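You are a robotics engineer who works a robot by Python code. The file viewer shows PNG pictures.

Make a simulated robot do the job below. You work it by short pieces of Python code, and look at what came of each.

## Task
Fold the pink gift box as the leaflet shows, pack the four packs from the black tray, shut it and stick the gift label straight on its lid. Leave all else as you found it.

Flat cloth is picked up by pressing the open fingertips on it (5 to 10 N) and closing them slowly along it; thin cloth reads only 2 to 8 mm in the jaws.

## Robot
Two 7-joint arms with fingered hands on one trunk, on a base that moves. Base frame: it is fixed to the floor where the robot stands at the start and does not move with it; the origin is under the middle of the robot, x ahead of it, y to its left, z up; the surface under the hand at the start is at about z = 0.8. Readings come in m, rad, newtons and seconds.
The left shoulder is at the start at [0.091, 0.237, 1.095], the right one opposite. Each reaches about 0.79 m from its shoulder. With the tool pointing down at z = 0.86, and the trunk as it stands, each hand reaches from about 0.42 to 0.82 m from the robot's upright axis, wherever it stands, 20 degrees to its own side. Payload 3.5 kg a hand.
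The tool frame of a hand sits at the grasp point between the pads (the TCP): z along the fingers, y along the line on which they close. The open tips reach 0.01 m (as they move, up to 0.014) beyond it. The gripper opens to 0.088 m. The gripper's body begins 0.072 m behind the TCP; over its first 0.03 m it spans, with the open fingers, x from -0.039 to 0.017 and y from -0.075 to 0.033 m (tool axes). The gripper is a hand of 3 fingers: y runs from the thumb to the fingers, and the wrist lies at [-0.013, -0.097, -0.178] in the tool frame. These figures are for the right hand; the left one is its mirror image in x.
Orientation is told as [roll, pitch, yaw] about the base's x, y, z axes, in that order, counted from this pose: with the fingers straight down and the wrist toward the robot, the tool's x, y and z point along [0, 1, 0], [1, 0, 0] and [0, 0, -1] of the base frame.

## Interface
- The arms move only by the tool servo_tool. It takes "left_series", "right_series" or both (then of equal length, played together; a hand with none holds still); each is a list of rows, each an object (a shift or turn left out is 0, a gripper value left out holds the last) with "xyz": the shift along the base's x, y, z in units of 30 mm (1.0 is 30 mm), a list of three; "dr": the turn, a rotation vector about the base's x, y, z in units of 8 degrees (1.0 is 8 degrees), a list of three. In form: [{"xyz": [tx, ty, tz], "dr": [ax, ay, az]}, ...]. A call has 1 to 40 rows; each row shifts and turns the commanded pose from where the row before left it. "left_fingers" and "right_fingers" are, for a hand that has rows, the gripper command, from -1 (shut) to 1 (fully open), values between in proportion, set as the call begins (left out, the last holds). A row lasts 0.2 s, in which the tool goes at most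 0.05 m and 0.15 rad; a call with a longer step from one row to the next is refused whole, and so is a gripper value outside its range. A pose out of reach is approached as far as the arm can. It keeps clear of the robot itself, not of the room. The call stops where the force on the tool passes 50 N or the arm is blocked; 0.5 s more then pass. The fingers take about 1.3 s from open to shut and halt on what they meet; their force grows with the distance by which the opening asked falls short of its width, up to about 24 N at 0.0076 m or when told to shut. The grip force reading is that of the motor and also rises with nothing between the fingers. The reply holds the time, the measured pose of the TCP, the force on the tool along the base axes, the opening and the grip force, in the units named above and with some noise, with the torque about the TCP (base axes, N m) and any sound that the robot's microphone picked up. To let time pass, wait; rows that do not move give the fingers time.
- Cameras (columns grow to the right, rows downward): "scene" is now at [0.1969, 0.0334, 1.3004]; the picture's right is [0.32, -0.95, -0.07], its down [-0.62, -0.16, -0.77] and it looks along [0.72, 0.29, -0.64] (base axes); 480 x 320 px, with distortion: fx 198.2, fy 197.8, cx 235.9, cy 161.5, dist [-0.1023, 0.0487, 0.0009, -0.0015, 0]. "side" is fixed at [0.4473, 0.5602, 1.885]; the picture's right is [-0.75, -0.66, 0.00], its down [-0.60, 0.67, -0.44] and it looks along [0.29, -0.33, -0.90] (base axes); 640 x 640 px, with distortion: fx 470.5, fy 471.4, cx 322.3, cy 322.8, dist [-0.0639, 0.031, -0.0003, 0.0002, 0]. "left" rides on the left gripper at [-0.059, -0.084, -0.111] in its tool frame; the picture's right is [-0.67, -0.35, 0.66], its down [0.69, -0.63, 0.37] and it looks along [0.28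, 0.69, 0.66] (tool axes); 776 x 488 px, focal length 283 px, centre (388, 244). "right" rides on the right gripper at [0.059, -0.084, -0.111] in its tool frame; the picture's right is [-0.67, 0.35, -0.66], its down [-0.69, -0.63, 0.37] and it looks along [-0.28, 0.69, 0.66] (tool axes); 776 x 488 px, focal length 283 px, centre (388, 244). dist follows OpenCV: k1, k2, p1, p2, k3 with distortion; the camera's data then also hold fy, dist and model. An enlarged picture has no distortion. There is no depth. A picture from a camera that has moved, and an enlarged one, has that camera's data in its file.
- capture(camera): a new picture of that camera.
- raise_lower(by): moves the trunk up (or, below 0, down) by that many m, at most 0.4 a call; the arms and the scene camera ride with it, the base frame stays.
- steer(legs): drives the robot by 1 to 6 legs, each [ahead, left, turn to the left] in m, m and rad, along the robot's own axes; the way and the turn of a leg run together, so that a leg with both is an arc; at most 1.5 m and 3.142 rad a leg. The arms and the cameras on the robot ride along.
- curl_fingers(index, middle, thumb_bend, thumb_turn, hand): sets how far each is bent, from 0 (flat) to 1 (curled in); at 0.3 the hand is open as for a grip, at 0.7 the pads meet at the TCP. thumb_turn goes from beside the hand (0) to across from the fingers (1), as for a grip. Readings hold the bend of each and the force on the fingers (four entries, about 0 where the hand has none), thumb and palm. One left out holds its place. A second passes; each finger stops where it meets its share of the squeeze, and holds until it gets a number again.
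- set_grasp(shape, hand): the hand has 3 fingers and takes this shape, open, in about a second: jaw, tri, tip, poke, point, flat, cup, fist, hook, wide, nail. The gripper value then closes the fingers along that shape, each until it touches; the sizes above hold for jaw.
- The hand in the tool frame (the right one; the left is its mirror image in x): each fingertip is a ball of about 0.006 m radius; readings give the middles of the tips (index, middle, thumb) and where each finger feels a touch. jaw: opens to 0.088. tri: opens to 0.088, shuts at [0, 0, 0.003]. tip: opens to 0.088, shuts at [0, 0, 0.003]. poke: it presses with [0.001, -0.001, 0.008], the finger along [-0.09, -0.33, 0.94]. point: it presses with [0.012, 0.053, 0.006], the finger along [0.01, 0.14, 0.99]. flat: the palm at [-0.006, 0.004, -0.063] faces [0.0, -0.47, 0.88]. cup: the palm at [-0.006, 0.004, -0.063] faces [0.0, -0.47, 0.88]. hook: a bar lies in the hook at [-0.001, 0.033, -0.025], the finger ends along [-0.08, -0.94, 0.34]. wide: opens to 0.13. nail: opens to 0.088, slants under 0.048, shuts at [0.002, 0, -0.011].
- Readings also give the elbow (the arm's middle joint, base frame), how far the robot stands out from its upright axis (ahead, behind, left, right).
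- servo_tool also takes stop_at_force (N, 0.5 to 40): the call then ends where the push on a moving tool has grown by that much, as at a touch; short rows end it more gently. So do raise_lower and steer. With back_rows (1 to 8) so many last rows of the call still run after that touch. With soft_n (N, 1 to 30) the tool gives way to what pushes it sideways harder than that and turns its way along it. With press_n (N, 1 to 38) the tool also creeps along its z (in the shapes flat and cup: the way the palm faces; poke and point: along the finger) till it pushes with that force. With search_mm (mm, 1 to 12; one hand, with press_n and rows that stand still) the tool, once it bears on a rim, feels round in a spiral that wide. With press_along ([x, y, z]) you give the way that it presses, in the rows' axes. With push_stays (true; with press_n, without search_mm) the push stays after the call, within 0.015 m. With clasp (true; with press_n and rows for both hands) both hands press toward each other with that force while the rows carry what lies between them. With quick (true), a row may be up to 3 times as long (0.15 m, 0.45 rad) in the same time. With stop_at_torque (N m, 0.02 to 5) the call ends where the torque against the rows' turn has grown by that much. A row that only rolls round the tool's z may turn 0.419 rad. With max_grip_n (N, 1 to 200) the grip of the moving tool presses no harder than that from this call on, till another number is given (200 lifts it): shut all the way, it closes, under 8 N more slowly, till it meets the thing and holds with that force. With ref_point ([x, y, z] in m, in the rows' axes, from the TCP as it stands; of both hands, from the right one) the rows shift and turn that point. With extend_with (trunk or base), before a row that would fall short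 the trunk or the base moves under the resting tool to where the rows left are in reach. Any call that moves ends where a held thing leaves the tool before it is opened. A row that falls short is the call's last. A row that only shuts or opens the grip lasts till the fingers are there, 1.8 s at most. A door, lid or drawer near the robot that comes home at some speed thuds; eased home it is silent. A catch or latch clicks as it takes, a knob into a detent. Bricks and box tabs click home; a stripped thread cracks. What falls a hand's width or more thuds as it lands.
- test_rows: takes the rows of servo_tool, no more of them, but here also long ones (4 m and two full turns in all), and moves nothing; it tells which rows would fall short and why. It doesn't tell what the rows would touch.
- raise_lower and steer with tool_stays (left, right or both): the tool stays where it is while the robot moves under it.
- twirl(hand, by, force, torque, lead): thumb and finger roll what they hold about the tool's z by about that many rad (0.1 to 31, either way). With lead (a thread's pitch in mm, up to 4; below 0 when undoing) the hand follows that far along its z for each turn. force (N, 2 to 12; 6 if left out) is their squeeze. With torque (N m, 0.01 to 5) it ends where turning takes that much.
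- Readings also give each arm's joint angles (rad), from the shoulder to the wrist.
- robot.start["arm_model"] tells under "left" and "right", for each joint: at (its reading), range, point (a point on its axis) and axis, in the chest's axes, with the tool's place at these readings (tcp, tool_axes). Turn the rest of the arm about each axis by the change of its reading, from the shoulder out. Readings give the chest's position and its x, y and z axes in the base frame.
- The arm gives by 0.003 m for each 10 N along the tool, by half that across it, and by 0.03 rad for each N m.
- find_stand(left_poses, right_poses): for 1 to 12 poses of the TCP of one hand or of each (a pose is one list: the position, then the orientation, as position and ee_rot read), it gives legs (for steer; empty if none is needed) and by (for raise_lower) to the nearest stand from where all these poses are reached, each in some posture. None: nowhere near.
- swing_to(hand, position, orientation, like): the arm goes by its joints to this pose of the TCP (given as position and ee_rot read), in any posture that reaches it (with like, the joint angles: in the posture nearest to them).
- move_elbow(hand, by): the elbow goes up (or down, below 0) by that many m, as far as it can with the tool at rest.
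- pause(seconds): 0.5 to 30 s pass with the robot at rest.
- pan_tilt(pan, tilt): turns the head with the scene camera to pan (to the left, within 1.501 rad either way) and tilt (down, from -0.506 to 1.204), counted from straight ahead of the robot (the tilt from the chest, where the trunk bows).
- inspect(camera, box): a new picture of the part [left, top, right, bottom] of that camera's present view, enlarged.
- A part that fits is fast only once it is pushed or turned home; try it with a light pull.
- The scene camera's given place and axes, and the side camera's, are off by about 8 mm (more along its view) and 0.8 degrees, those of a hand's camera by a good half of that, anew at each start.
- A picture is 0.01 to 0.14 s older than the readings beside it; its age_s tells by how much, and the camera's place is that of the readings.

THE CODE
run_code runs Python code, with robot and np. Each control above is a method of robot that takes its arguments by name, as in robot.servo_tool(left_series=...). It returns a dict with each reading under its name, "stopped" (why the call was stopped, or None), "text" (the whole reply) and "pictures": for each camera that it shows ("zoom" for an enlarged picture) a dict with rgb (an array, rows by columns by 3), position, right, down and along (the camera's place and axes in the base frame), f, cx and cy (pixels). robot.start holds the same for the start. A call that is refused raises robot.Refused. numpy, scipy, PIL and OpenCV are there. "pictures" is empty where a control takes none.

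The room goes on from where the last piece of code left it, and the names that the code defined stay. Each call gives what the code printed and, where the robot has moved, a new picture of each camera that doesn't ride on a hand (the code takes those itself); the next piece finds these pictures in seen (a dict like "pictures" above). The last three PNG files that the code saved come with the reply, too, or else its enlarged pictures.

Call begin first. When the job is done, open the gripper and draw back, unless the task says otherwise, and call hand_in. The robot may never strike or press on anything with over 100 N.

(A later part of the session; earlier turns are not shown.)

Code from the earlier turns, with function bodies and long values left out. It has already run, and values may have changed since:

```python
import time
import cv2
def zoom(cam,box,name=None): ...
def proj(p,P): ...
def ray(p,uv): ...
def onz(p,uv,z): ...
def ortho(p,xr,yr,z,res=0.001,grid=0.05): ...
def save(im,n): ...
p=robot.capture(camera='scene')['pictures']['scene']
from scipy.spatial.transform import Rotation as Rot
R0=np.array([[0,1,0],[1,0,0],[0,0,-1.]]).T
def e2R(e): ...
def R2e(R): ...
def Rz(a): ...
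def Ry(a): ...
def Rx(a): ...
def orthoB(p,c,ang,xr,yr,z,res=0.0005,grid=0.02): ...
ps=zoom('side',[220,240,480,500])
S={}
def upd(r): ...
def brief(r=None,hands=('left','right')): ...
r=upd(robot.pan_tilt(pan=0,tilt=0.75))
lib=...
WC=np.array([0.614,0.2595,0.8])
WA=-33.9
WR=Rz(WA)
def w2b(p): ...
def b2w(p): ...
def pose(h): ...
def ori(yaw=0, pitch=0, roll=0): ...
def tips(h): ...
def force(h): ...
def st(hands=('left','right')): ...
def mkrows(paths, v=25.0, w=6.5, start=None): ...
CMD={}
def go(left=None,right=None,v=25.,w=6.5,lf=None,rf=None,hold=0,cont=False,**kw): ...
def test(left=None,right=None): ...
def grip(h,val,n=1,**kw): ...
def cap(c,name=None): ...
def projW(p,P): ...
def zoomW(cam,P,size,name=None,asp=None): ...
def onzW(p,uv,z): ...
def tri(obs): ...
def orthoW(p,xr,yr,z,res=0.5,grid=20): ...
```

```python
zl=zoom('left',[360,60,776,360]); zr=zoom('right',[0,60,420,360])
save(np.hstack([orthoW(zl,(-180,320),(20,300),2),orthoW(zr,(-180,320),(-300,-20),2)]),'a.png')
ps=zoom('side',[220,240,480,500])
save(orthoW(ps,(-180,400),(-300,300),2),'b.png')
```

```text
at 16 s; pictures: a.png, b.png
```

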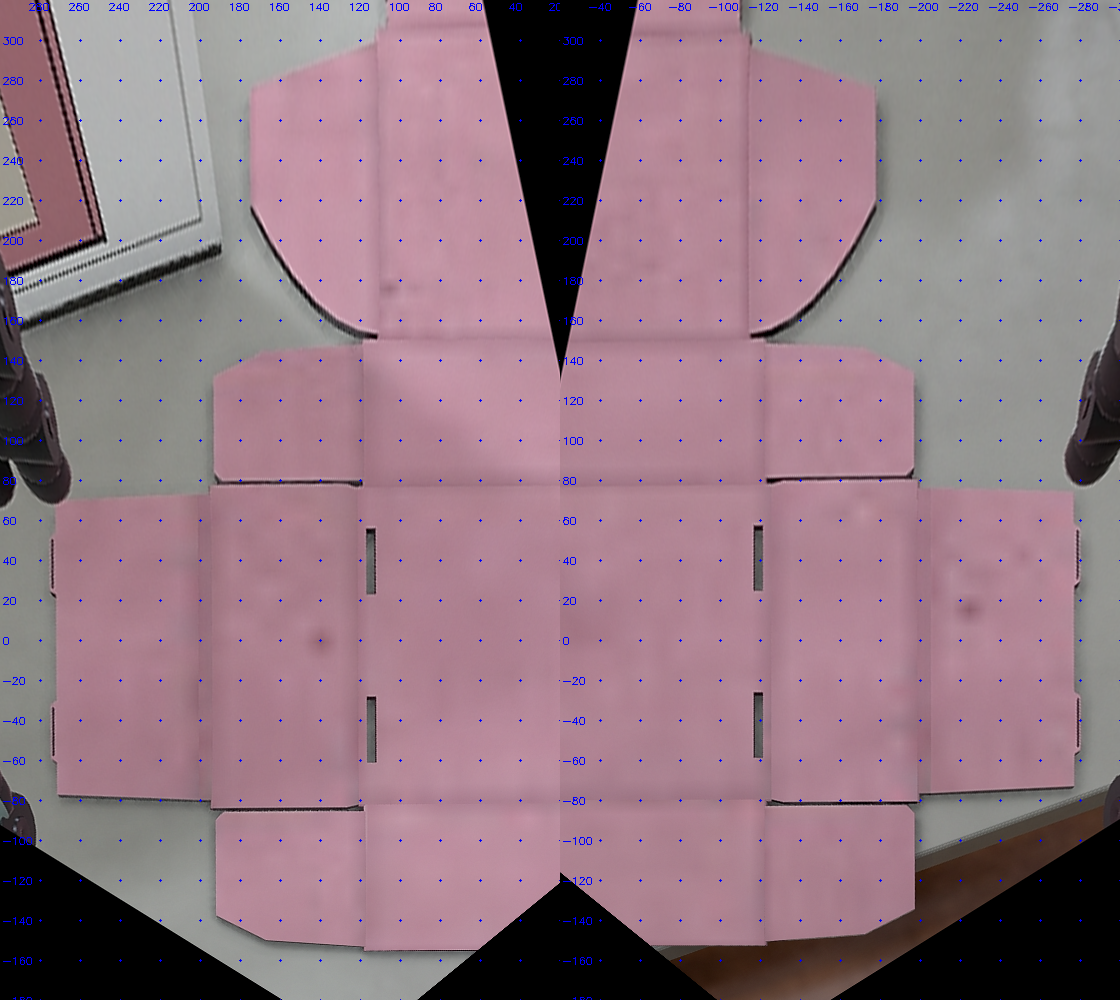

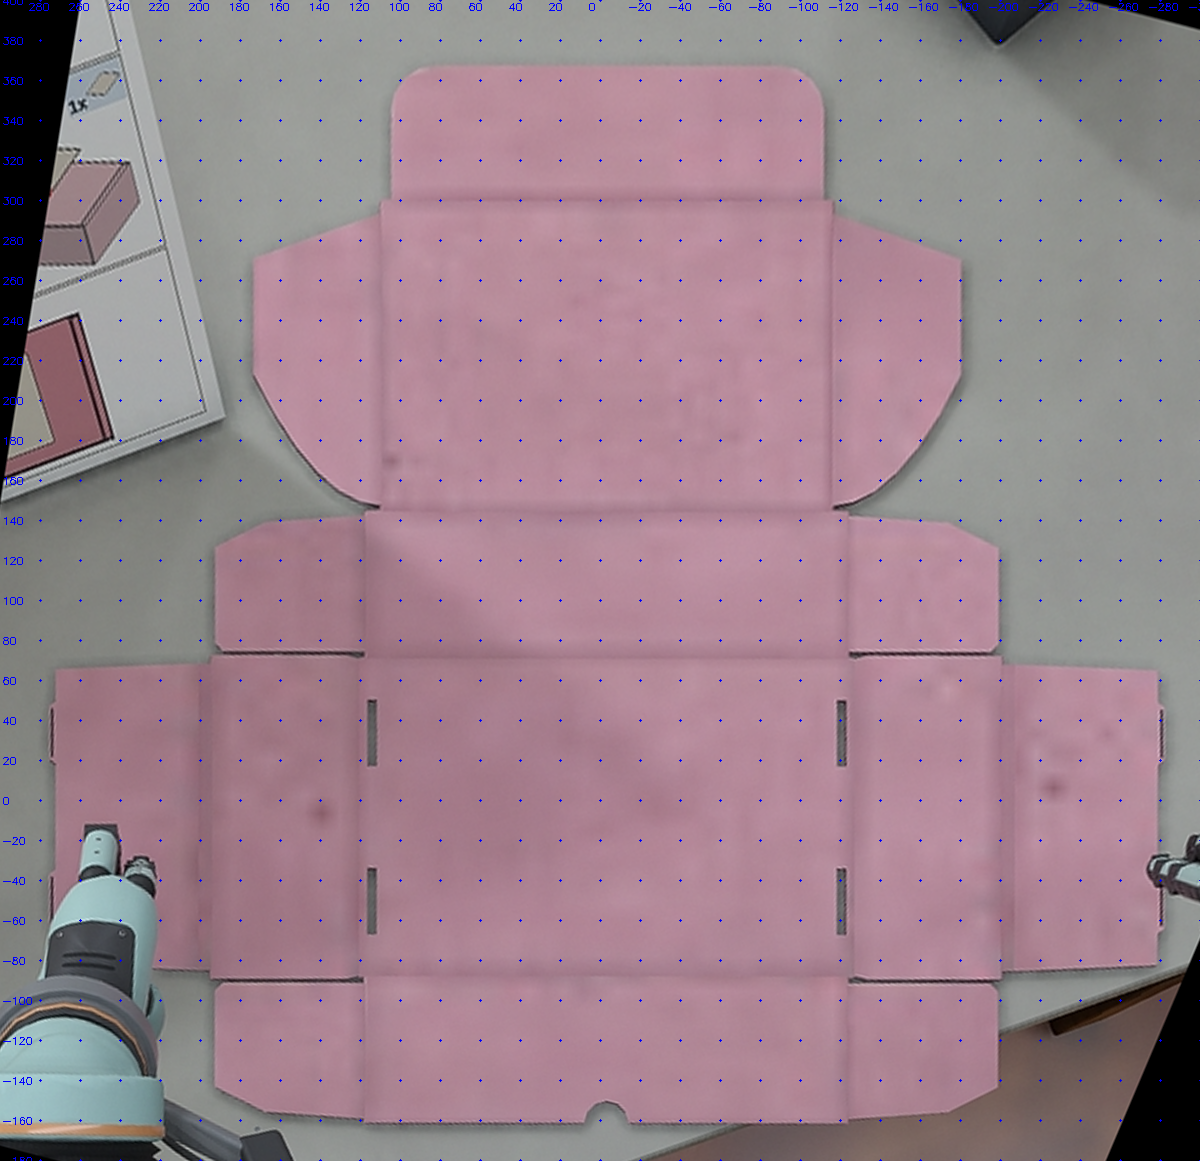

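```python
go(right=([-110,-130,130],ori(yaw=90)))
st('right')
ims=[]
for sh in ['jaw','nail','point','poke','flat','hook','tip','wide']:
    r=upd(robot.set_grasp(shape=sh,hand='right'))
    print(sh,r['right_bend'],(np.array(r['right_fingertips'])*1000).round(1).tolist(),r['right_gripper_width'])
    z=zoomW('scene',[-110,-170,190],130)
    im=z['rgb'].copy(); cv2.putText(im,sh,(5,20),0,0.7,(255,255,0),2); ims.append(im)
    if sh in('nail','tip','jaw'):
        for g in ([0,-0.5,-1] if sh!='tip' else [-1]):
            r=grip('right',g); print('   ',g,r['right_bend'],(np.array(r['right_fingertips'])*1000).round(1).tolist(),r['right_gripper_width'])
        if sh=='nail':
            z=zoomW('scene',[-110,-170,190],130); ims.append(z['rgb'])
ims=[cv2.resize(i,(480,320)) for i in ims]
save(np.vstack([np.hstack(ims[i:i+3]) for i in (0,3,6)]),'a.png')
```

```text
t 18.3 stopped: None
  right jaw p [-110.2 -179.1  131.6] rpy [ 0.1 -0.1 45.2] F [-0.2  0.8  0.8] w 0.0875 ff [0.1, 0.1, 0.0, 0.0, 0.0, 0.0]
     tips [[-79.2, -141.1, 130.3], [-68.3, -151.0, 129.0], [-146.0, -215.2, 130.6]]
jaw [0.3, 0.3, 0.3, 0.97] [[4.8, 48.9, 1.4], [-9.9, 49.5, 2.6], [-0.1, -50.8, 0.9]] 0.0875
    0 [0.5, 0.49, 0.52, 1.0] [[4.6, 27.3, 4.7], [-8.0, 28.9, 2.4], [0.0, -28.7, 3.4]] 0.0436
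    -0.5 [0.6, 0.6, 0.61, 1.0] [[3.8, 16.6, 3.7], [-8.3, 17.7, 4.2], [0.1, -16.9, 1.8]] 0.02
    -1 [0.7, 0.71, 0.7, 1.0] [[4.9, 3.0, 2.3], [-8.9, 2.1, 2.8], [0.6, -4.7, 3.2]] 0.0002
nail [0.33, 0.91, 0.32, 0.99] [[0.6, 46.3, 3.3], [-7.1, -4.5, -37.4], [0.4, -44.0, 2.6]] 0.078
    0 [0.58, 0.93, 0.38, 1.0] [[0.3, 27.4, -10.6], [-6.8, -3.2, -39.8], [-0.4, -28.3, -11.8]] 0.0434
    -0.5 [0.71, 0.93, 0.5, 1.0] [[2.1, 16.0, -11.1], [-7.2, -3.4, -38.5], [1.4, -17.0, -11.0]] 0.0215
    -1 [0.76, 0.93, 0.56, 1.0] [[3.1, 3.7, -9.9], [-7.2, -3.4, -38.5], [2.1, -6.1, -9.4]] 0.0002
point [0.25, 0.98, 0.94, 0.58] [[11.9, 57.3, -3.7], [-8.7, -6.3, -45.6], [16.1, 27.7, -22.7]] 0.0002
poke [0.66, 0.91, 1.0, 0.94] [[1.3, 6.0, 3.9], [-7.6, -2.2, -37.0], [9.3, 1.4, -33.5]] 0.0002
flat [0.04, 0.04, 0.75, 0.26] [[7.5, 76.9, -15.1], [-11.1, 85.6, -12.5], [36.3, 45.4, -38.2]] 0.0002
hook [0.55, 0.5, 0.35, 0.16] [[7.4, 30.0, -11.7], [-9.0, 33.0, -7.4], [40.7, 41.4, -35.7]] 0.0399
tip [0.31, 0.9, 0.33, 0.93] [[1.5, 48.7, 2.1], [-7.7, -2.3, -34.8], [5.9, -45.0, 2.5]] 0.084
    -1 [0.71, 0.94, 0.7, 1.0] [[0.8, 3.1, 3.2], [-7.7, -3.0, -42.2], [-2.1, -3.1, 1.9]] 0.0
wide [0.16, 0.21, 0.0, 1.0] [[2.5, 69.0, -10.9], [-9.2, 63.7, -7.1], [-1.0, -64.6, -8.0]] 0.1222
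at 41 s; pictures: scene, side, a.png
```

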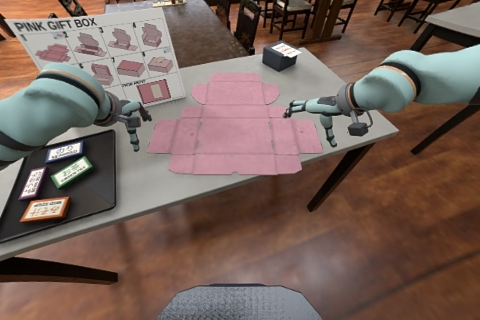

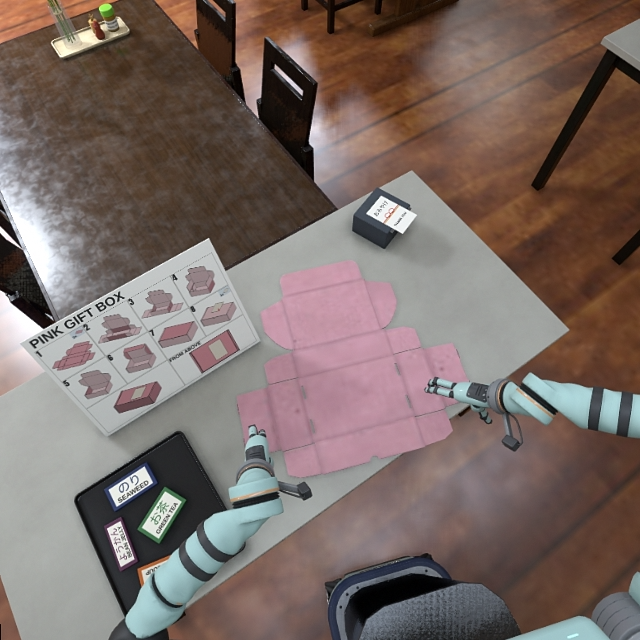

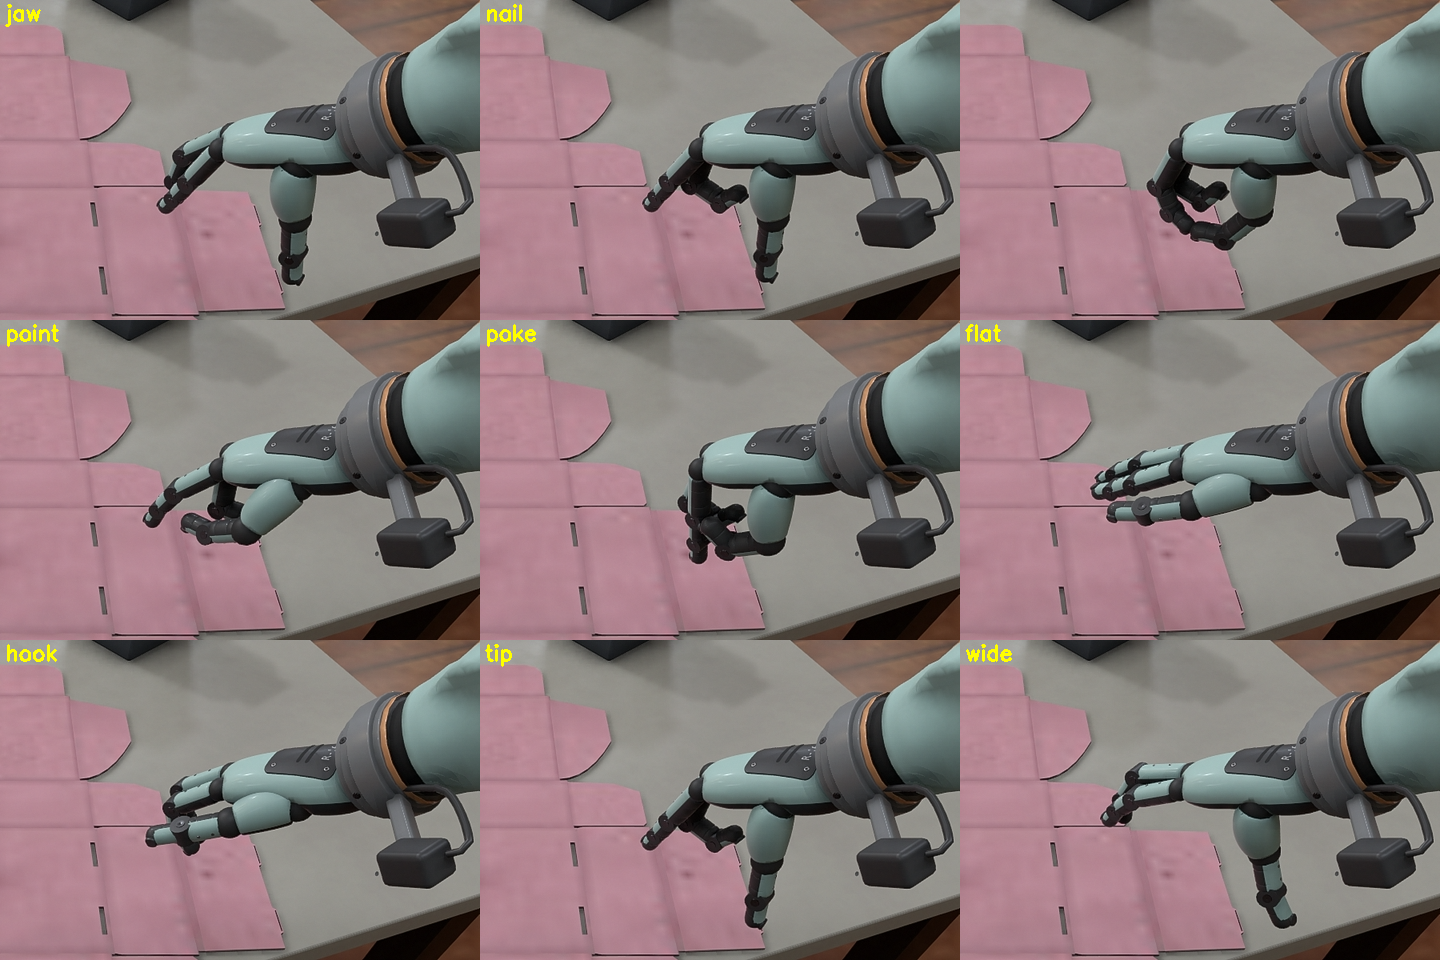

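```python
def extra(r):
    out=[l for l in r['text'].split('\n') if not (l.split(':')[0] in r)]
    return out
def upd(r):
    for k,v in r.items():
        if k not in('pictures',): S[k]=v
    e=extra(r)
    if e: print('  >>',' | '.join(e))
    new=[k for k in r if k not in robot.start]
    if new: print('  >>',{k:r[k] for k in new})
    return r
upd(robot.set_grasp(shape='jaw',hand='right'))
print(S['right_joint angles'],S['right_elbow'])
test(right=([-110,-130,130],ori(yaw=90)))
test(right=([0,-200,30],ori(yaw=90)))
test(right=([0,-200,30],ori(yaw=60)))
test(right=([0,-200,30],ori(yaw=-60)))
test(right=([-150,-100,0],ori(pitch=60)))
test(right=([-150,-100,0],ori(pitch=90)))
```

```text
[2.135, 1.318, -2.044, 2.011, -1.623, 0.548, -2.988] [0.0745, 0.0819, 1.2305]
right hand would fall short: row 1 (row 1: joint 7 at its end (1 is at the shoulder); short by 0.049 m and 0.768 rad; another posture of the arm reaches the last pose; with extend_with the robot looks for a place from which the rows are in reach)
right fingertips at the last pose, as now bent (base frame): [[0.473, 0.259, 0.927], [0.486, 0.253, 0.927], [0.419, 0.171, 0.928]]
right hand would fall short: row 1, 2 (row 1: joint 7 at its end (1 is at the shoulder); short by 0.074 m and 0.384 rad; another posture of the arm reaches the last pose; with extend_with the robot looks for a place from which the rows are in reach)
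right fingertips at the last pose, as now bent (base frame): [[0.526, 0.139, 0.827], [0.538, 0.133, 0.827], [0.471, 0.052, 0.828]]
right hand would fall short: row 1, 2 (row 1: joint 7 at its end (1 is at the shoulder); short by 0.073 m and 0.14 rad; another posture of the arm reaches the last pose; with extend_with the robot looks for a place from which the rows are in reach)
right fingertips at the last pose, as now bent (base frame): [[0.545, 0.121, 0.827], [0.553, 0.109, 0.827], [0.454, 0.073, 0.828]]
every row is in reach
right fingertips at the last pose, as now bent (base frame): [[0.503, 0.043, 0.827], [0.489, 0.042, 0.827], [0.507, 0.146, 0.828]]
right hand would fall short: row 1, 2 (row 1: joint 5 at its end (1 is at the shoulder); short by 0.036 m and 0.297 rad; another posture of the arm reaches the last pose; with extend_with the robot looks for a place from which the rows are in reach)
right fingertips at the last pose, as now bent (base frame): [[0.458, 0.25, 0.842], [0.451, 0.238, 0.844], [0.413, 0.276, 0.754]]
right hand would fall short: row 1, 2, 3 (row 1: joint 5 at its end (1 is at the shoulder); short by 0.012 m and 0.122 rad; another posture of the arm reaches the last pose; with extend_with the robot looks for a place from which the rows are in reach)
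right fingertips at the last pose, as now bent (base frame): [[0.437, 0.264, 0.85], [0.429, 0.252, 0.852], [0.435, 0.262, 0.747]]
at 42 s; pictures: scene, side
```

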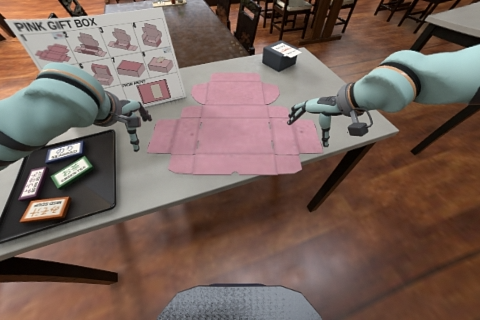

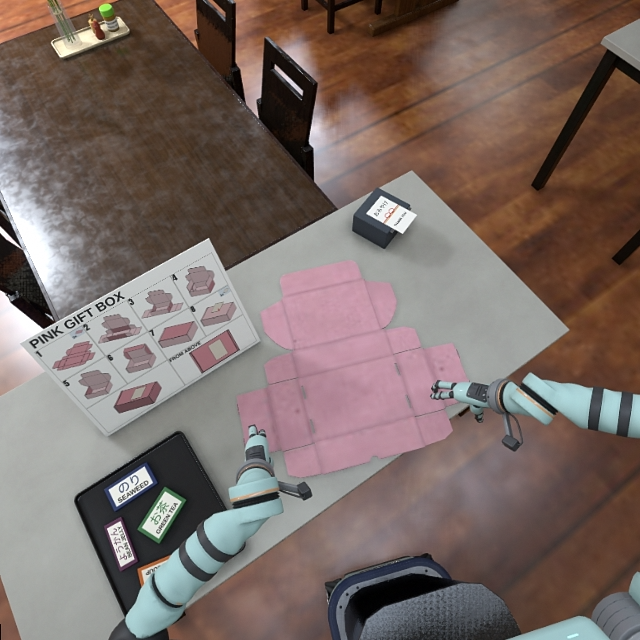

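```python
lib2=r'''
AM=robot.start['arm_model']
def rodr(a,t):
    K=np.array([[0,-a[2],a[1]],[a[2],0,-a[0]],[-a[1],a[0],0]]); return np.eye(3)+np.sin(t)*K+(1-np.cos(t))*K@K
AMn={h:dict(at=np.array(AM[h]['at']),rng=np.array(AM[h]['range']),pt=np.array(AM[h]['point']),ax=np.array(AM[h]['axis'])/np.linalg.norm(AM[h]['axis'],axis=1)[:,None],tcp=np.array(AM[h]['tcp']),R=Rot.from_matrix(np.array(AM[h]['tool_axes']).T).as_matrix()) for h in AM}
def chest():
    return np.array(S['chest position']),Rot.from_matrix(np.array(S['chest axes']).T).as_matrix()
def fk(h,q,ch=None):
    m=AMn[h]; cp,cR=ch or chest()
    R=WR.T@cR; t=WR.T@(cp-WC); pts=[];axs=[]
    for i in range(7):
        pts.append(R@m['pt'][i]+t); axs.append(R@m['ax'][i])
        Ri=rodr(m['ax'][i],q[i]-m['at'][i]); t=t+R@(m['pt'][i]-Ri@m['pt'][i]); R=R@Ri
    return (R@m['tcp']+t)*1000,R@m['R'],np.array(pts)*1000,np.array(axs)
def ik(h,p,R,q0,ch=None,it=80,center=0.0):
    m=AMn[h]; q=np.array(q0,float); lo,hi=m['rng'][:,0]+0.03,m['rng'][:,1]-0.03; ch=ch or chest()
    for k in range(it):
        pp,RR,pts,axs=fk(h,q,ch)
        e=np.r_[(p-pp)/1000,0.3*Rot.from_matrix(R@RR.T).as_rotvec()]
        if np.linalg.norm(e)<3e-4 and (center==0 or k>12): return q,True
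        J=np.vstack([np.cross(axs,(pp-pts)/1000).T,0.3*axs.T])
        Jp=J.T@np.linalg.inv(J@J.T+2e-4*np.eye(6)); dq=Jp@e
        if center and k<it//2:
            s=(q-(lo+hi)/2)/((hi-lo)/2); dq+=(np.eye(7)-Jp@J)@(-center*s**7)
        n=np.abs(dq).max()
        if n>0.4: dq*=0.4/n
        q=np.clip(q+dq,lo,hi)
    return q,np.linalg.norm(e)<1.5e-3
def margin(h,q):
    r=AMn[h]['rng']; return np.minimum(q-r[:,0],r[:,1]-q).min()
def sols(h,p,R,n=40,ch=None,seed=0):
    rg=np.random.default_rng(seed); r=AMn[h]['rng']; out=[]
    for i in range(n):
        q0=rg.uniform(r[:,0],r[:,1]); q0[:4]=np.array([1.0,0.9,-0.5,1.6])+rg.normal(0,0.6,4)
        q,ok=ik(h,np.array(p,float),R,np.clip(q0,r[:,0],r[:,1]),ch,center=0.3)
        if ok and not any(np.abs(q-o).max()<0.35 for o in out): out.append(q)
    return sorted(out,key=lambda q:-margin(h,q))
def showsols(h,p,R,n=30,top=6,ch=None):
    ss=sols(h,p,R,n,ch)
    for q in ss[:top]: print('  ',h,np.round(q,2),'m %.2f'%margin(h,q),'elbow',np.round(fk(h,q,ch)[2][3]))
    return ss
def swing(h,p,R,like=None):
    a=dict(hand=h,position=w2b(p).tolist(),orientation=R2e(WR@R).tolist())
    if like is not None: a['like']=[float(x) for x in like]
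    r=upd(robot.swing_to(**a)); CMD[h]=(np.array(p,float),R); return r
'''
open('lib2.py','w').write(lib2); exec(lib2)
for h in ('left','right'):
    p,R,pts,ax=fk(h,S[h+'_joint angles']); print(p,pose(h)[0],np.degrees(R2e(R))); print(pts.round())
t=time.time()
for nm,(p,R) in {'down':([0,-100,30],ori()),'yaw90':([0,-200,30],ori(90)),'yaw45':([0,-200,30],ori(45)),'p60':([-150,-100,0],ori(pitch=60)),'yaw90p45':([0,-250,10],ori(90,45))}.items():
    print(nm); showsols('right',p,R,20)
print(time.time()-t)
```

```text
[-116.419  228.696  132.96 ] [-112.168  228.959  131.5  ] [-0.028 -0.101  0.151]
[[-560.  162.  288.]
 [-542.  227.  293.]
 [-498.  303.  273.]
 [-371.  468.  232.]
 [-303.  405.  255.]
 [-214.  241.  311.]
 [-180.  241.  267.]]
[-114.008 -178.569  132.914] [-110.173 -179.212  131.4  ] [-0.102 -0.159 45.286]
[[-559. -184.  288.]
 [-537. -243.  313.]
 [-488. -308.  351.]
 [-350. -449.  431.]
 [-277. -397.  397.]
 [-174. -256.  311.]
 [-150. -233.  267.]]
down
   right [ 1.33  0.68 -1.08  1.5   1.14 -1.51  1.57] m 1.02 elbow [-264. -346.  213.]
   right [ 1.69  0.75 -1.63  1.5   1.27 -1.16  1.73] m 0.93 elbow [-247. -336.  308.]
   right [ 1.03  0.37 -0.51  1.48  0.87 -1.81  1.29] m 0.77 elbow [-300. -293.  115.]
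   right [ 1.94  0.69 -2.02  1.5   1.33 -0.89  1.82] m 0.55 elbow [-244. -302.  366.]
   right [ 1.81  0.73 -1.82  1.5  -2.4   1.04 -1.93] m 0.47 elbow [-245. -323.  336.]
   right [ 0.93 -0.04 -0.03  1.48  0.45 -1.86  0.87] m 0.36 elbow [-338. -197.   76.]
yaw90
   right [ 1.53  0.81 -1.45  0.84 -1.18  1.39  1.31] m 0.81 elbow [-259. -364.  273.]
   right [ 1.29  0.69 -0.75  0.84 -1.93  1.7   1.31] m 0.80 elbow [-268. -356.  213.]
   right [ 1.22  0.58 -0.42  0.83  2.03 -1.89 -0.71] m 0.80 elbow [-271. -338.  188.]
   right [ 1.75  0.77 -2.03  0.84 -0.57  1.25  1.14] m 0.53 elbow [-249. -342.  317.]
   right [ 1.23  0.21  0.49  0.83  1.4  -2.39 -0.63] m 0.47 elbow [-268. -256.  162.]
   right [ 1.38  0.76 -1.04  0.84  2.44 -1.55 -0.89] m 0.42 elbow [-265. -364.  237.]
yaw45
   right [ 1.07  0.84 -0.68  1.38  1.62 -1.26  0.12] m 1.13 elbow [-312. -413.  183.]
   right [ 0.95  0.62 -0.32  1.37  1.47 -1.55  0.11] m 1.02 elbow [-319. -374.  131.]
   right [ 1.66  1.04 -1.74  1.4   2.09 -0.58 -0.11] m 0.77 elbow [-285. -413.  324.]
   right [ 0.96  0.13  0.33  1.37  1.1  -2.02 -0.06] m 0.53 elbow [-319. -253.   88.]
   right [ 1.02  0.77 -0.55  1.38 -2.34  1.36  2.49] m 0.51 elbow [-315. -402.  164.]
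   right [ 1.86  0.98 -2.08  1.39 -0.87  0.4   2.53] m 0.47 elbow [-275. -389.  362.]
p60
   right [ 0.07  0.2  -0.63  1.95  1.44  0.8  -1.88] m 0.56 elbow [-575. -294.  -11.]
   right [ 0.22  0.39 -0.82  1.96 -1.07 -1.1   1.82] m 0.55 elbow [-526. -342.    0.]
   right [ 0.5   0.59 -1.13  1.97  1.48  1.54 -1.96] m 0.54 elbow [-445. -383.   37.]
   right [ 0.73  0.66 -1.38  1.98 -0.5  -1.85  2.32] m 0.53 elbow [-387. -390.   73.]
   right [ 0.83  0.68 -1.48  1.98  1.47  1.97 -2.  ] m 0.53 elbow [-366. -387.   89.]
   right [ 0.01  0.1  -0.56  1.95 -1.4  -0.65  1.63] m 0.50 elbow [-594. -267.  -12.]
yaw90p45
2.362689733505249
at 42 s; pictures: none, as the robot has not moved
```

```python
for nm,(p,R) in {'down':([0,100,30],ori()),'yaw-90':([10,40,10],ori(-90)),'yaw-70':([10,40,10],ori(-70))}.items():
    print(nm); showsols('left',p,R,30)
for nm,(p,R) in {'p40':([-130,-105,20],ori(pitch=40)),'p40y30':([-130,-105,20],ori(30,pitch=40)),'p0':([-30,-105,60],ori(pitch=0))}.items():
    print(nm); showsols('right',p,R,30)
print(S['left_joint angles'])
```

```text
down
   left [ 1.3   0.73 -1.06  1.53  1.15 -1.49  1.53] m 0.99 elbow [-272.  340.  212.]
   left [ 1.69  0.81 -1.65  1.53  1.26 -1.13  1.7 ] m 0.91 elbow [-253.  330.  312.]
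   left [ 0.99  0.38 -0.44  1.51  0.87 -1.81  1.23] m 0.78 elbow [-309.  279.  108.]
   left [ 1.92  0.75 -2.01  1.53  1.31 -0.88  1.79] m 0.55 elbow [-249.  298.  366.]
   left [ 1.79  0.79 -1.8   1.53 -2.41  1.03 -1.95] m 0.46 elbow [-251.  319.  335.]
   left [ 0.91 -0.01 -0.    1.5   0.48 -1.86  0.84] m 0.39 elbow [-340.  184.   72.]
yaw-90
   left [ 1.65  0.45 -1.7   0.61 -0.91  1.23  1.4 ] m 0.58 elbow [-236.  233.  268.]
   left [ 1.52  0.44 -1.24  0.61 -1.45  1.37  1.47] m 0.57 elbow [-241.  238.  240.]
   left [ 1.41  0.35 -0.75  0.6  -2.01  1.55  1.44] m 0.57 elbow [-248.  230.  212.]
   left [ 1.38  0.32 -0.58  0.6   1.91 -1.62 -0.77] m 0.56 elbow [-251.  224.  203.]
   left [ 1.49  0.42 -1.12  0.61  2.35 -1.41 -0.87] m 0.51 elbow [-243.  238.  232.]
   left [ 1.76  0.41 -2.1   0.6  -0.45  1.18  1.28] m 0.47 elbow [-234.  218.  288.]
yaw-70
   left [ 1.61  0.62 -1.58  0.98 -1.17  0.86  2.09] m 0.91 elbow [-241.  284.  275.]
   left [ 1.27  0.46 -0.73  0.97  1.75 -1.34 -0.33] m 0.86 elbow [-263.  273.  182.]
   left [ 1.47  0.6  -1.25  0.98  2.13 -1.03 -0.45] m 0.74 elbow [-248.  290.  238.]
   left [ 1.26  0.45 -0.71  0.97 -2.16  1.36  2.04] m 0.70 elbow [-264.  272.  180.]
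   left [ 1.16  0.01  0.22  0.96  1.1  -1.85 -0.42] m 0.42 elbow [-290.  177.  132.]
   left [ 1.9   0.51 -2.26  0.97 -0.16  0.68  1.67] m 0.31 elbow [-235.  238.  335.]
p40
   right [ 0.18  0.1  -0.5   2.13 -0.4  -1.07  0.96] m 0.38 elbow [-541. -265.  -14.]
   right [ 0.56  0.59 -0.92  2.15 -0.15 -1.59  1.73] m 0.36 elbow [-422. -382.   47.]
   right [ 0.66  0.65 -1.02  2.16  2.04  1.68 -2.3 ] m 0.36 elbow [-399. -392.   67.]
   right [ 0.95  0.77 -1.33  2.17  0.14 -1.9   2.24] m 0.35 elbow [-338. -402.  130.]
   right [ 1.32  0.79 -1.73  2.17  2.12  2.11 -1.89] m 0.35 elbow [-280. -378.  208.]
   right [ 1.94  0.43 -2.39  2.15  0.95 -2.19 -2.78] m 0.17 elbow [-235. -236.  342.]
p40y30
   right [ 0.14  0.03 -0.12  2.13  0.76 -0.93 -0.21] m 0.38 elbow [-549. -254.  -15.]
   right [ 0.39  0.73 -0.62  2.15  0.09 -0.69  0.97] m 0.37 elbow [-468. -430.   59.]
   right [ 0.56  0.91 -0.84  2.16 -0.12 -0.76  1.41] m 0.36 elbow [-429. -460.  105.]
   right [ 1.48  1.05 -1.96  2.17  2.16  1.25 -1.31] m 0.35 elbow [-300. -433.  275.]
   right [ 0.93  1.08 -1.3   2.17  2.35  0.94 -1.68] m 0.34 elbow [-368. -471.  182.]
   right [ 0.99  1.09 -1.38  2.17 -0.3  -0.97  2.03] m 0.34 elbow [-359. -470.  194.]
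p0
   right [ 1.35  0.76 -1.08  1.68  1.24 -1.63  1.69] m 0.83 elbow [-268. -368.  230.]
   right [ 1.02  0.42 -0.51  1.67  1.01 -2.    1.43] m 0.83 elbow [-302. -311.  118.]
   right [ 1.73  0.85 -1.61  1.69  1.31 -1.27  1.82] m 0.83 elbow [-256. -358.  328.]
   right [ 2.03  0.77 -2.03  1.68  1.34 -0.96  1.91] m 0.53 elbow [-256. -319.  397.]
   right [ 1.87  0.83 -1.8   1.69 -2.43  1.13 -1.9 ] m 0.43 elbow [-255. -344.  360.]
   right [ 0.89 -0.08 -0.01  1.66  0.51 -2.06  0.92] m 0.32 elbow [-348. -188.   69.]
[0.962, 1.182, -0.531, 2.154, 1.511, -1.841, 1.585]
at 42 s; pictures: none, as the robot has not moved
```

```python
go(right=([-130,-220,200],ori(20)),left=([-110,230,170],ori()))
ss=showsols('right',[-130,-220,200],ori(),30)
q,ok=ik('right',np.array([-130,-220,200.]),ori(),[1.3,1.0,-0.8,2.0,1.5,-1.8,1.6]); print(q,ok)
swing('right',[-130,-220,200],ori(),q)
st(); print(S['right_joint angles'])
upd(robot.steer(legs=[[0.05,0,0]])); print(S['robot x, y, heading'],S['chest position']); st()
```

```text
>> {"left joints allow a turn about the tool's z of": [2.094, -0.873], "right joints allow a turn about the tool's z of": [5.76, -0.175]}
   right [ 1.1   1.04 -0.4   2.17  1.82 -2.29  1.84] m 0.34 elbow [-330. -458.  232.]
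   right [ 1.39  1.32 -0.83  2.19  1.73 -1.81  1.75] m 0.32 elbow [-352. -485.  324.]
   right [ 2.53  1.34 -2.25  2.19 -2.11  1.03 -2.01] m 0.31 elbow [-390. -440.  490.]
   right [ 1.89  1.45 -1.46  2.21 -2.31  1.45 -2.27] m 0.31 elbow [-371. -480.  403.]
   right [ 1.94  1.45 -1.52  2.21  1.66 -1.42  1.7 ] m 0.31 elbow [-373. -478.  409.]
   right [-0.58  2.47  0.91  2.05  1.72 -1.01  1.56] m 0.09 elbow [-410. -432.  475.]
[ 1.305  1.271 -0.717  2.187  1.75  -1.907  1.761] True
t 47.6 stopped: None
  left jaw p [-110.3  230.2  170. ] rpy [-0.1  0.2  0.1] F [-0.6  0.4  0.1] w 0.0876 ff [0.0, 0.0, 0.0, 0.0, 0.1, 0.1]
     tips [[-61.6, 225.2, 167.7], [-60.4, 239.7, 166.6], [-160.3, 230.5, 169.0]]
  right jaw p [-130.  -220.1  198.4] rpy [-0.   0.1 -0.1] F [0.5 0.7 0.2] w 0.0865 ff [0.0, 0.0, 0.0, 0.0, 0.1, 0.0]
     tips [[-79.9, -215.8, 196.8], [-79.7, -229.1, 194.8], [-180.7, -219.7, 197.9]]
[1.34, 1.3, -0.75, 2.206, 1.756, -1.881, 1.772]
[0.1261, 0.571, -0.593] [0.1574, 0.5533, 1.0943]
t 49.1 stopped: None
  left jaw p [-60.2 229.8 169.7] rpy [0.1 0.1 0.1] F [ 0.7 -0.3  0.3] w 0.0876 ff [0.1, 0.1, 0.0, 0.1, 0.0, 0.0]
     tips [[-11.5, 224.8, 167.4], [-10.3, 239.3, 166.4], [-110.2, 230.0, 168.7]]
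  right jaw p [ -79.6 -219.3  199.4] rpy [-0.1 -0.1  0.1] F [-0.6 -0.8  0.8] w 0.0865 ff [0.1, 0.0, 0.0, 0.0, 0.0, 0.0]
     tips [[-29.5, -214.7, 197.9], [-29.3, -228.0, 196.0], [-130.3, -219.1, 198.7]]
at 49 s; pictures: scene, side
```

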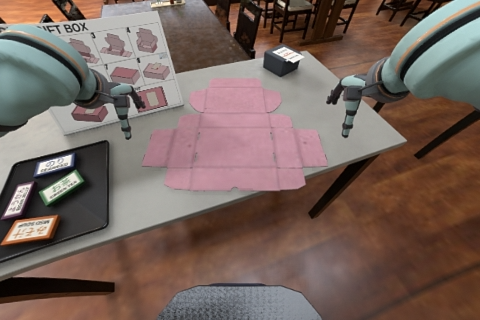

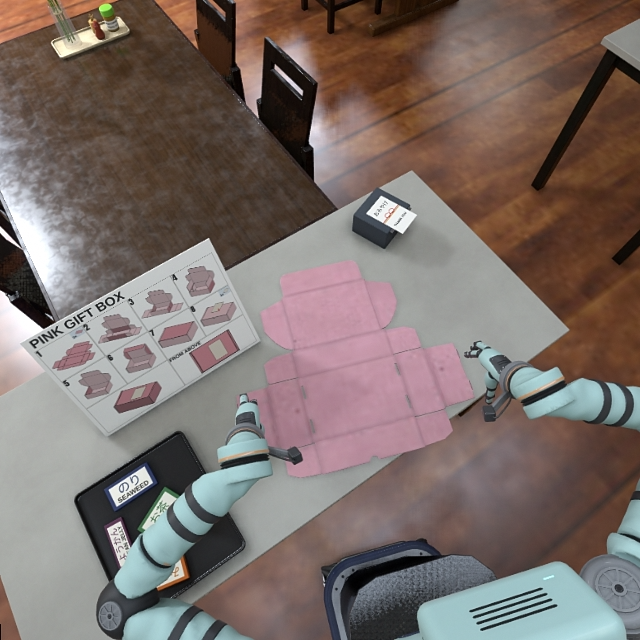

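```python
def upd(r):
    for k,v in r.items():
        if k not in('pictures',): S[k]=v
    e=extra(r)
    if e: print('  >>',' | '.join(e))
    new=[k for k in r if k not in robot.start and 'joints allow' not in k]
    if new: print('  >>',{k:r[k] for k in new})
    return r
_go=go
def go(left=None,right=None,**kw):
    r=_go(left,right,**kw)
    if not r['stopped'] and 'press_n' not in kw:
        for h,x in (('left',left),('right',right)):
            if x is not None:
                e=np.linalg.norm(pose(h)[0]-CMD[h][0]); a=np.degrees(Rot.from_matrix(pose(h)[1]@CMD[h][1].T).magnitude())
                if e>5 or a>3: print('  !! %s off by %.1f mm %.1f deg'%(h,e,a),S[h+'_joint angles'])
    return r
test(left=[([15,40,100],ori(-80)),([15,40,10],ori(-80))])
go(left=[([15,40,100],ori(-80)),([15,40,30],ori(-80))]); st('left'); print(S['left_joint angles'])
go(left=([15,40,-5],ori(-80)),v=2,stop_at_force=3); st('left'); print(S['text'])
```

```text
every row is in reach
left fingertips at the last pose, as now bent (base frame): [[0.624, 0.243, 0.808], [0.637, 0.237, 0.807], [0.669, 0.332, 0.809]]
t 53.4 stopped: None
  left jaw p [12.6 42.2 29.4] rpy [ -0.1  -0.1 -80. ] F [-0.3  0.1 -0.9] w 0.0876 ff [0.0, 0.0, 0.0, 0.0, 0.0, 0.0]
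     tips [[16.0, -6.6, 27.3], [30.5, -5.3, 26.2], [4.2, 91.5, 28.2]]
[1.148, 0.49, -0.565, 1.258, 1.784, -1.607, -0.251]
  >> {'stopped in row 11 (left hand)': "the force on the tool changed by as much as was asked; the commanded pose now lies on the row's line, as far along as the tool got"}
STOP: stopped in row 11 (left hand): the force on the tool changed by as much as was asked; the commanded pose now lies on the row's line, as far along as the tool got
t 56.1 stopped: stopped in row 11 (left hand): the force on the tool changed by as much as was asked; the commanded pose now lies on the row's line, as far along as the tool got
  left jaw p [16.4 40.  13.8] rpy [ -0.1  -0.2 -80. ] F [0.4 0.1 0.1] w 0.0876 ff [0.0, 0.0, 0.0, 0.1, 0.1, 0.1]
     tips [[19.8, -8.8, 11.8], [34.3, -7.5, 10.7], [8.0, 89.3, 12.5]]
time: 56.1
left_position: [0.6499, 0.2836, 0.8138]
left_ee_rot: [-0.002, -0.003, -1.988]
left_wrist_force: [0.4, -0.2, 0.1]
left_ft_torque: [0.03, 0.04, 0.01]
left_gripper_width: 0.0876
left_gripper_force: 0.0
left_shape: jaw
left_bend: [0.3, 0.3, 0.3, 0.97]
left_finger forces: [0.0, 0.0, 0.0, 0.1, 0.1, 0.1]
left_fingertips: [[-0.0051, 0.0487, 0.0022], [0.0094, 0.0499, 0.0032], [0.0003, -0.05, 0.0011]]
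left_joint angles: [1.133, 0.466, -0.569, 1.222, 1.752, -1.574, -0.298]
left_elbow: [0.5811, 0.631, 0.9446]
right_position: [0.4247, 0.1206, 0.9994]
right_ee_rot: [-0.002, -0.001, -0.59]
right_wrist_force: [-0.5, 0.2, -0.1]
right_ft_torque: [0.0, 0.03, 0.01]
right_gripper_width: 0.0865
right_gripper_force: 0.1
right_shape: jaw
right_bend: [0.3, 0.3, 0.29, 0.97]
right_finger forces: [0.0, 0.0, 0.1, 0.0, 0.0, 0.0]
right_fingertips: [[0.0045, 0.0501, 0.0015], [-0.0088, 0.0503, 0.0035], [0.0003, -0.0507, 0.0006]]
right_joint angles: [1.342, 1.302, -0.75, 2.208, 1.758, -1.881, 1.772]
right_elbow: [0.0954, 0.0262, 1.1121]
left joints allow a turn about the tool's z of: [0.698, -2.967]
trunk travel left (down, up): [-0.174, 0.28]
robot x, y, heading: [0.1258, 0.5711, -0.593]
stands out: [0.646, 0.259, 0.378, 0.541]
chest position: [0.1557, 0.5527, 1.0942]
chest axes: [[0.8121, -0.5443, -0.2103], [0.5569, 0.8306, 0.0007], [0.1743, -0.1176, 0.9776]]
head pan, tilt: [-0.002, 0.752]
stopped in row 11 (left hand): the force on the tool changed by as much as was asked; the commanded pose now lies on the row's line, as far along as the tool got
at 56 s; pictures: scene, side
```

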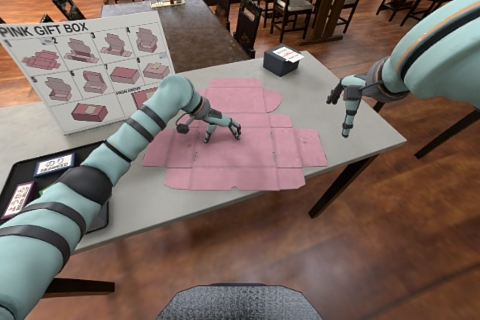

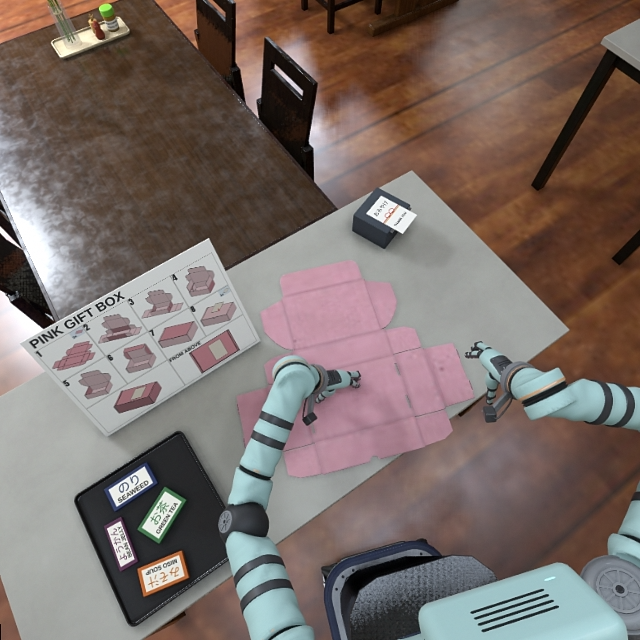

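```python
def upd(r):
    for k,v in r.items():
        if k not in('pictures',): S[k]=v
    e=extra(r)
    if e: print('  >>',' | '.join(e)[:300])
    new=[k for k in r if k not in robot.start and 'joints allow' not in k and not k.startswith('stopped')]
    if new: print('  >>',{k:r[k] for k in new})
    return r
def press(h,n,rows=6,**kw):
    return upd(robot.servo_tool(**{h+'_series':[{'xyz':[0,0,0]}]*rows},press_n=n,**kw))
press('left',8,8,push_stays=True); st('left')
zoomW('scene',[15,40,30],110,'a.png')
```

```text
>> {'left_mean force': [0.46, 1.16, 7.42], 'left_still pressing with': 8, 'left_touch': [None, [0.0083, 0.0519, 0.0095], None], 'right_mean force': [0.1, -0.1, 0.06]}
t 58.1 stopped: None
  left jaw p [15.1 39.3 11.9] rpy [  0.1  -0.9 -79.9] F [-0.3  2.6  8.4] w 0.0878 ff [0.1, 8.5, 0.1, 0.1, 0.1, 0.1]
     tips [[18.6, -9.5, 10.4], [33.1, -8.2, 9.5], [6.7, 88.6, 10.1]]
at 58 s; pictures: scene, side, a.png
```

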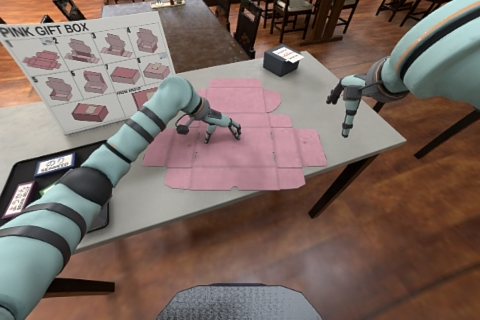

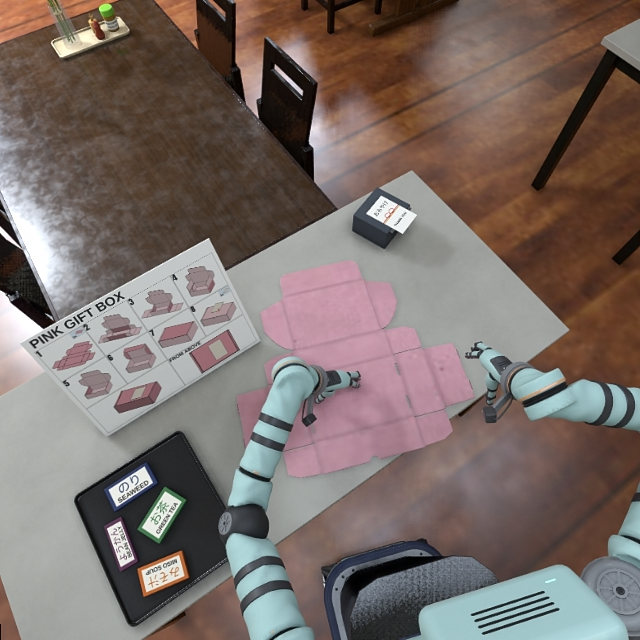

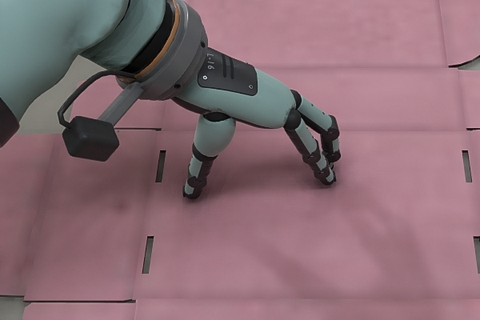

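```python
def tipT(h,i): return np.array(S[h+'_fingertips'][i])*1000
def at(pt,P,R): return (np.asarray(P,float)-R@np.asarray(pt,float),R)
p,R=pose('left'); R2=R@Rx(0)
ax=R[:,0]; R2=Rot.from_rotvec(ax*np.radians(1.0)).as_matrix()@R
print((R2@tipT('left',2))[2],(R@tipT('left',2))[2])
if (R2@tipT('left',2))[2]>(R@tipT('left',2))[2]: R2=Rot.from_rotvec(-ax*np.radians(1.0)).as_matrix()@R
go(left=(p,R2),w=0.3,hold=4,press_n=10,push_stays=True); st('left')
th=tipT('right',2)
R1=ori(20,55)
path=[at(th,[-175,-125,60],R1),at(th,[-175,-124,-11],R1)]
test(right=path+[at(th,[-152,-116,-11],R1),at(th,[-88,-110,60],ori(20,45)),at(th,[-34,-110,37],ori(20,25))])
```

```text
-0.9767318003216214 -1.8492459957836176
  >> {'left_mean force': [0.64, 1.16, 9.56], 'left_still pressing with': 10, 'left_touch': [None, [0.0072, 0.0531, 0.0095], [-0.0005, -0.0506, 0.0073]], 'right_mean force': [-0.03, 0.22, -0.13]}
t 59.9 stopped: None
  left jaw p [15.7 40.9 11.7] rpy [  0.1  -1.5 -79.8] F [-1.1  2.2  9.2] w 0.0878 ff [0.0, 7.5, 0.1, 0.0, 1.3, 0.1]
     tips [[19.3, -7.9, 10.8], [33.8, -6.6, 9.8], [7.2, 90.2, 9.3]]
right hand would fall short: row 1, 2, 3, 4 (row 1: joint 4 at its end (1 is at the shoulder); short by 0.018 m and 0.105 rad; another posture of the arm reaches the last pose; with extend_with the robot looks for a place from which the rows are in reach)
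right fingertips at the last pose, as now bent (base frame): [[0.617, 0.17, 0.878], [0.614, 0.156, 0.877], [0.526, 0.187, 0.836]]
at 60 s; pictures: scene, side
```

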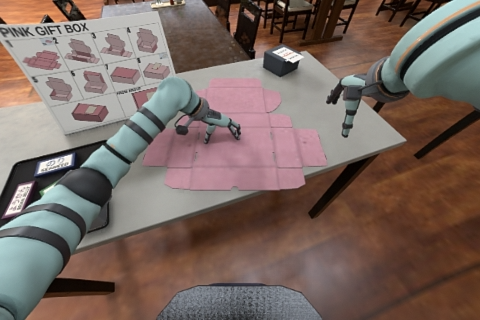

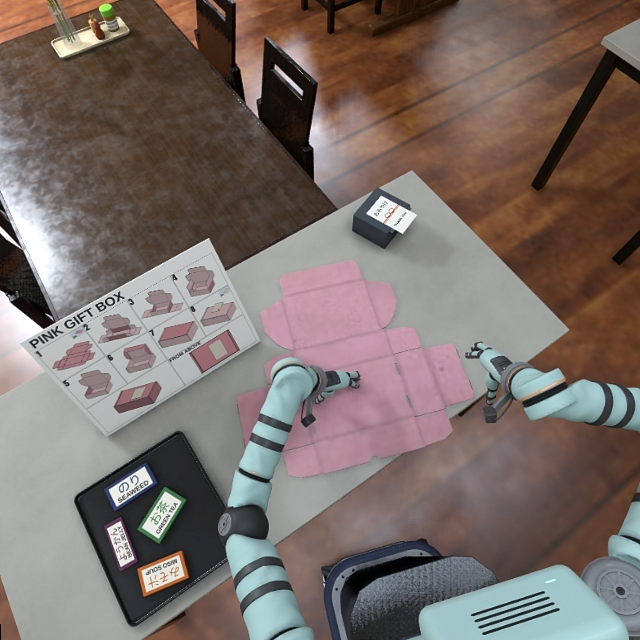

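```python
path=[at(th,[-175,-135,60],ori(20,20)),at(th,[-175,-124,-11],ori(20,40)),at(th,[-172,-124,-11],ori(20,55))]
test(right=path+[at(th,[-152,-116,-11],R1),at(th,[-130,-112,25],ori(20,50)),at(th,[-88,-110,60],ori(20,40)),at(th,[-34,-110,37],ori(20,25))])
path=[at(th,[-175,-135,60],ori(20,20)),at(th,[-175,-124,-11],ori(20,40)),at(th,[-172,-124,-11],ori(20,45))]
test(right=path+[at(th,[-152,-116,-11],ori(20,45)),at(th,[-130,-112,25],ori(20,45)),at(th,[-88,-110,60],ori(20,30)),at(th,[-34,-110,37],ori(20,15))])
```

```text
every row is in reach
right fingertips at the last pose, as now bent (base frame): [[0.616, 0.17, 0.878], [0.613, 0.157, 0.877], [0.526, 0.187, 0.836]]
every row is in reach
right fingertips at the last pose, as now bent (base frame): [[0.622, 0.169, 0.862], [0.619, 0.155, 0.861], [0.526, 0.188, 0.836]]
at 60 s; pictures: scene, side
```

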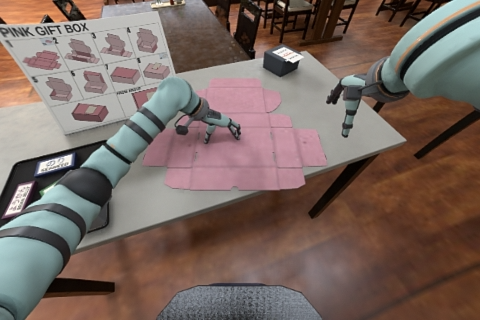

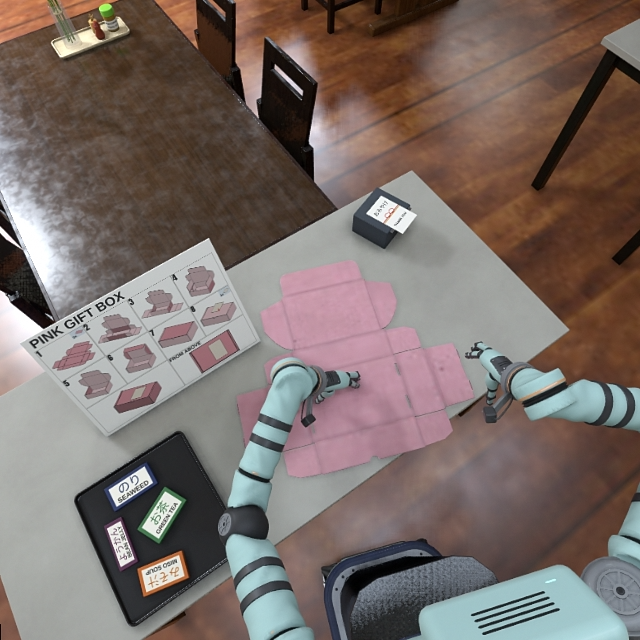

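```python
path=[at(th,[-175,-135,60],ori(20,20)),at(th,[-175,-124,-11],ori(20,40)),at(th,[-172,-124,-11],ori(20,55))]
go(right=path); st()
go(right=at(th,[-153,-116,-11],R1),v=5); st('right')
zoomW('scene',[-120,-110,20],130,'a.png'); cap('right','b.png'); print(S['right_joint angles'])
```

```text
>> {'left_still pressing with': 10, 'left_touch': [None, [0.008, 0.0535, 0.0086], [-0.0033, -0.0519, 0.0073]]}
t 63.9 stopped: None
  left jaw p [15.8 40.6 11.6] rpy [  0.1  -1.3 -79.9] F [-0.   1.8 11.1] w 0.0799 ff [0.1, 7.5, 0.0, 0.1, 3.0, 0.1]
     tips [[19.4, -8.2, 10.5], [33.9, -6.9, 9.6], [7.0, 88.1, 9.6]]
  right jaw p [-144.9 -112.8   31.2] rpy [  0.1 -55.2  20. ] F [-0.4  0.8  0.5] w 0.0865 ff [0.0, 0.1, 0.1, 0.1, 0.1, 0.0]
     tips [[-118.4, -98.4, 71.5], [-112.2, -110.3, 70.5], [-171.8, -122.2, -10.8]]
  >> {'left_still pressing with': 10, 'left_touch': [None, [0.0078, 0.0525, 0.0096], [-0.0031, -0.0506, 0.0071]], 'right_touch': [None, None, [-0.0005, -0.0437, -0.009]]}
t 65.2 stopped: None
  right jaw p [-126.9 -106.7   29.9] rpy [  0.1 -55.1  19.8] F [-1.6  0.4 -0.6] w 0.0865 ff [0.1, 0.0, 0.0, 0.1, 1.1, 0.0]
     tips [[-100.3, -92.3, 70.1], [-94.1, -104.2, 69.2], [-153.8, -116.7, -13.6]]
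[0.508, 0.902, -1.101, 2.251, -0.71, -1.159, 1.979]
at 66 s; pictures: scene, side, a.png, b.png
```

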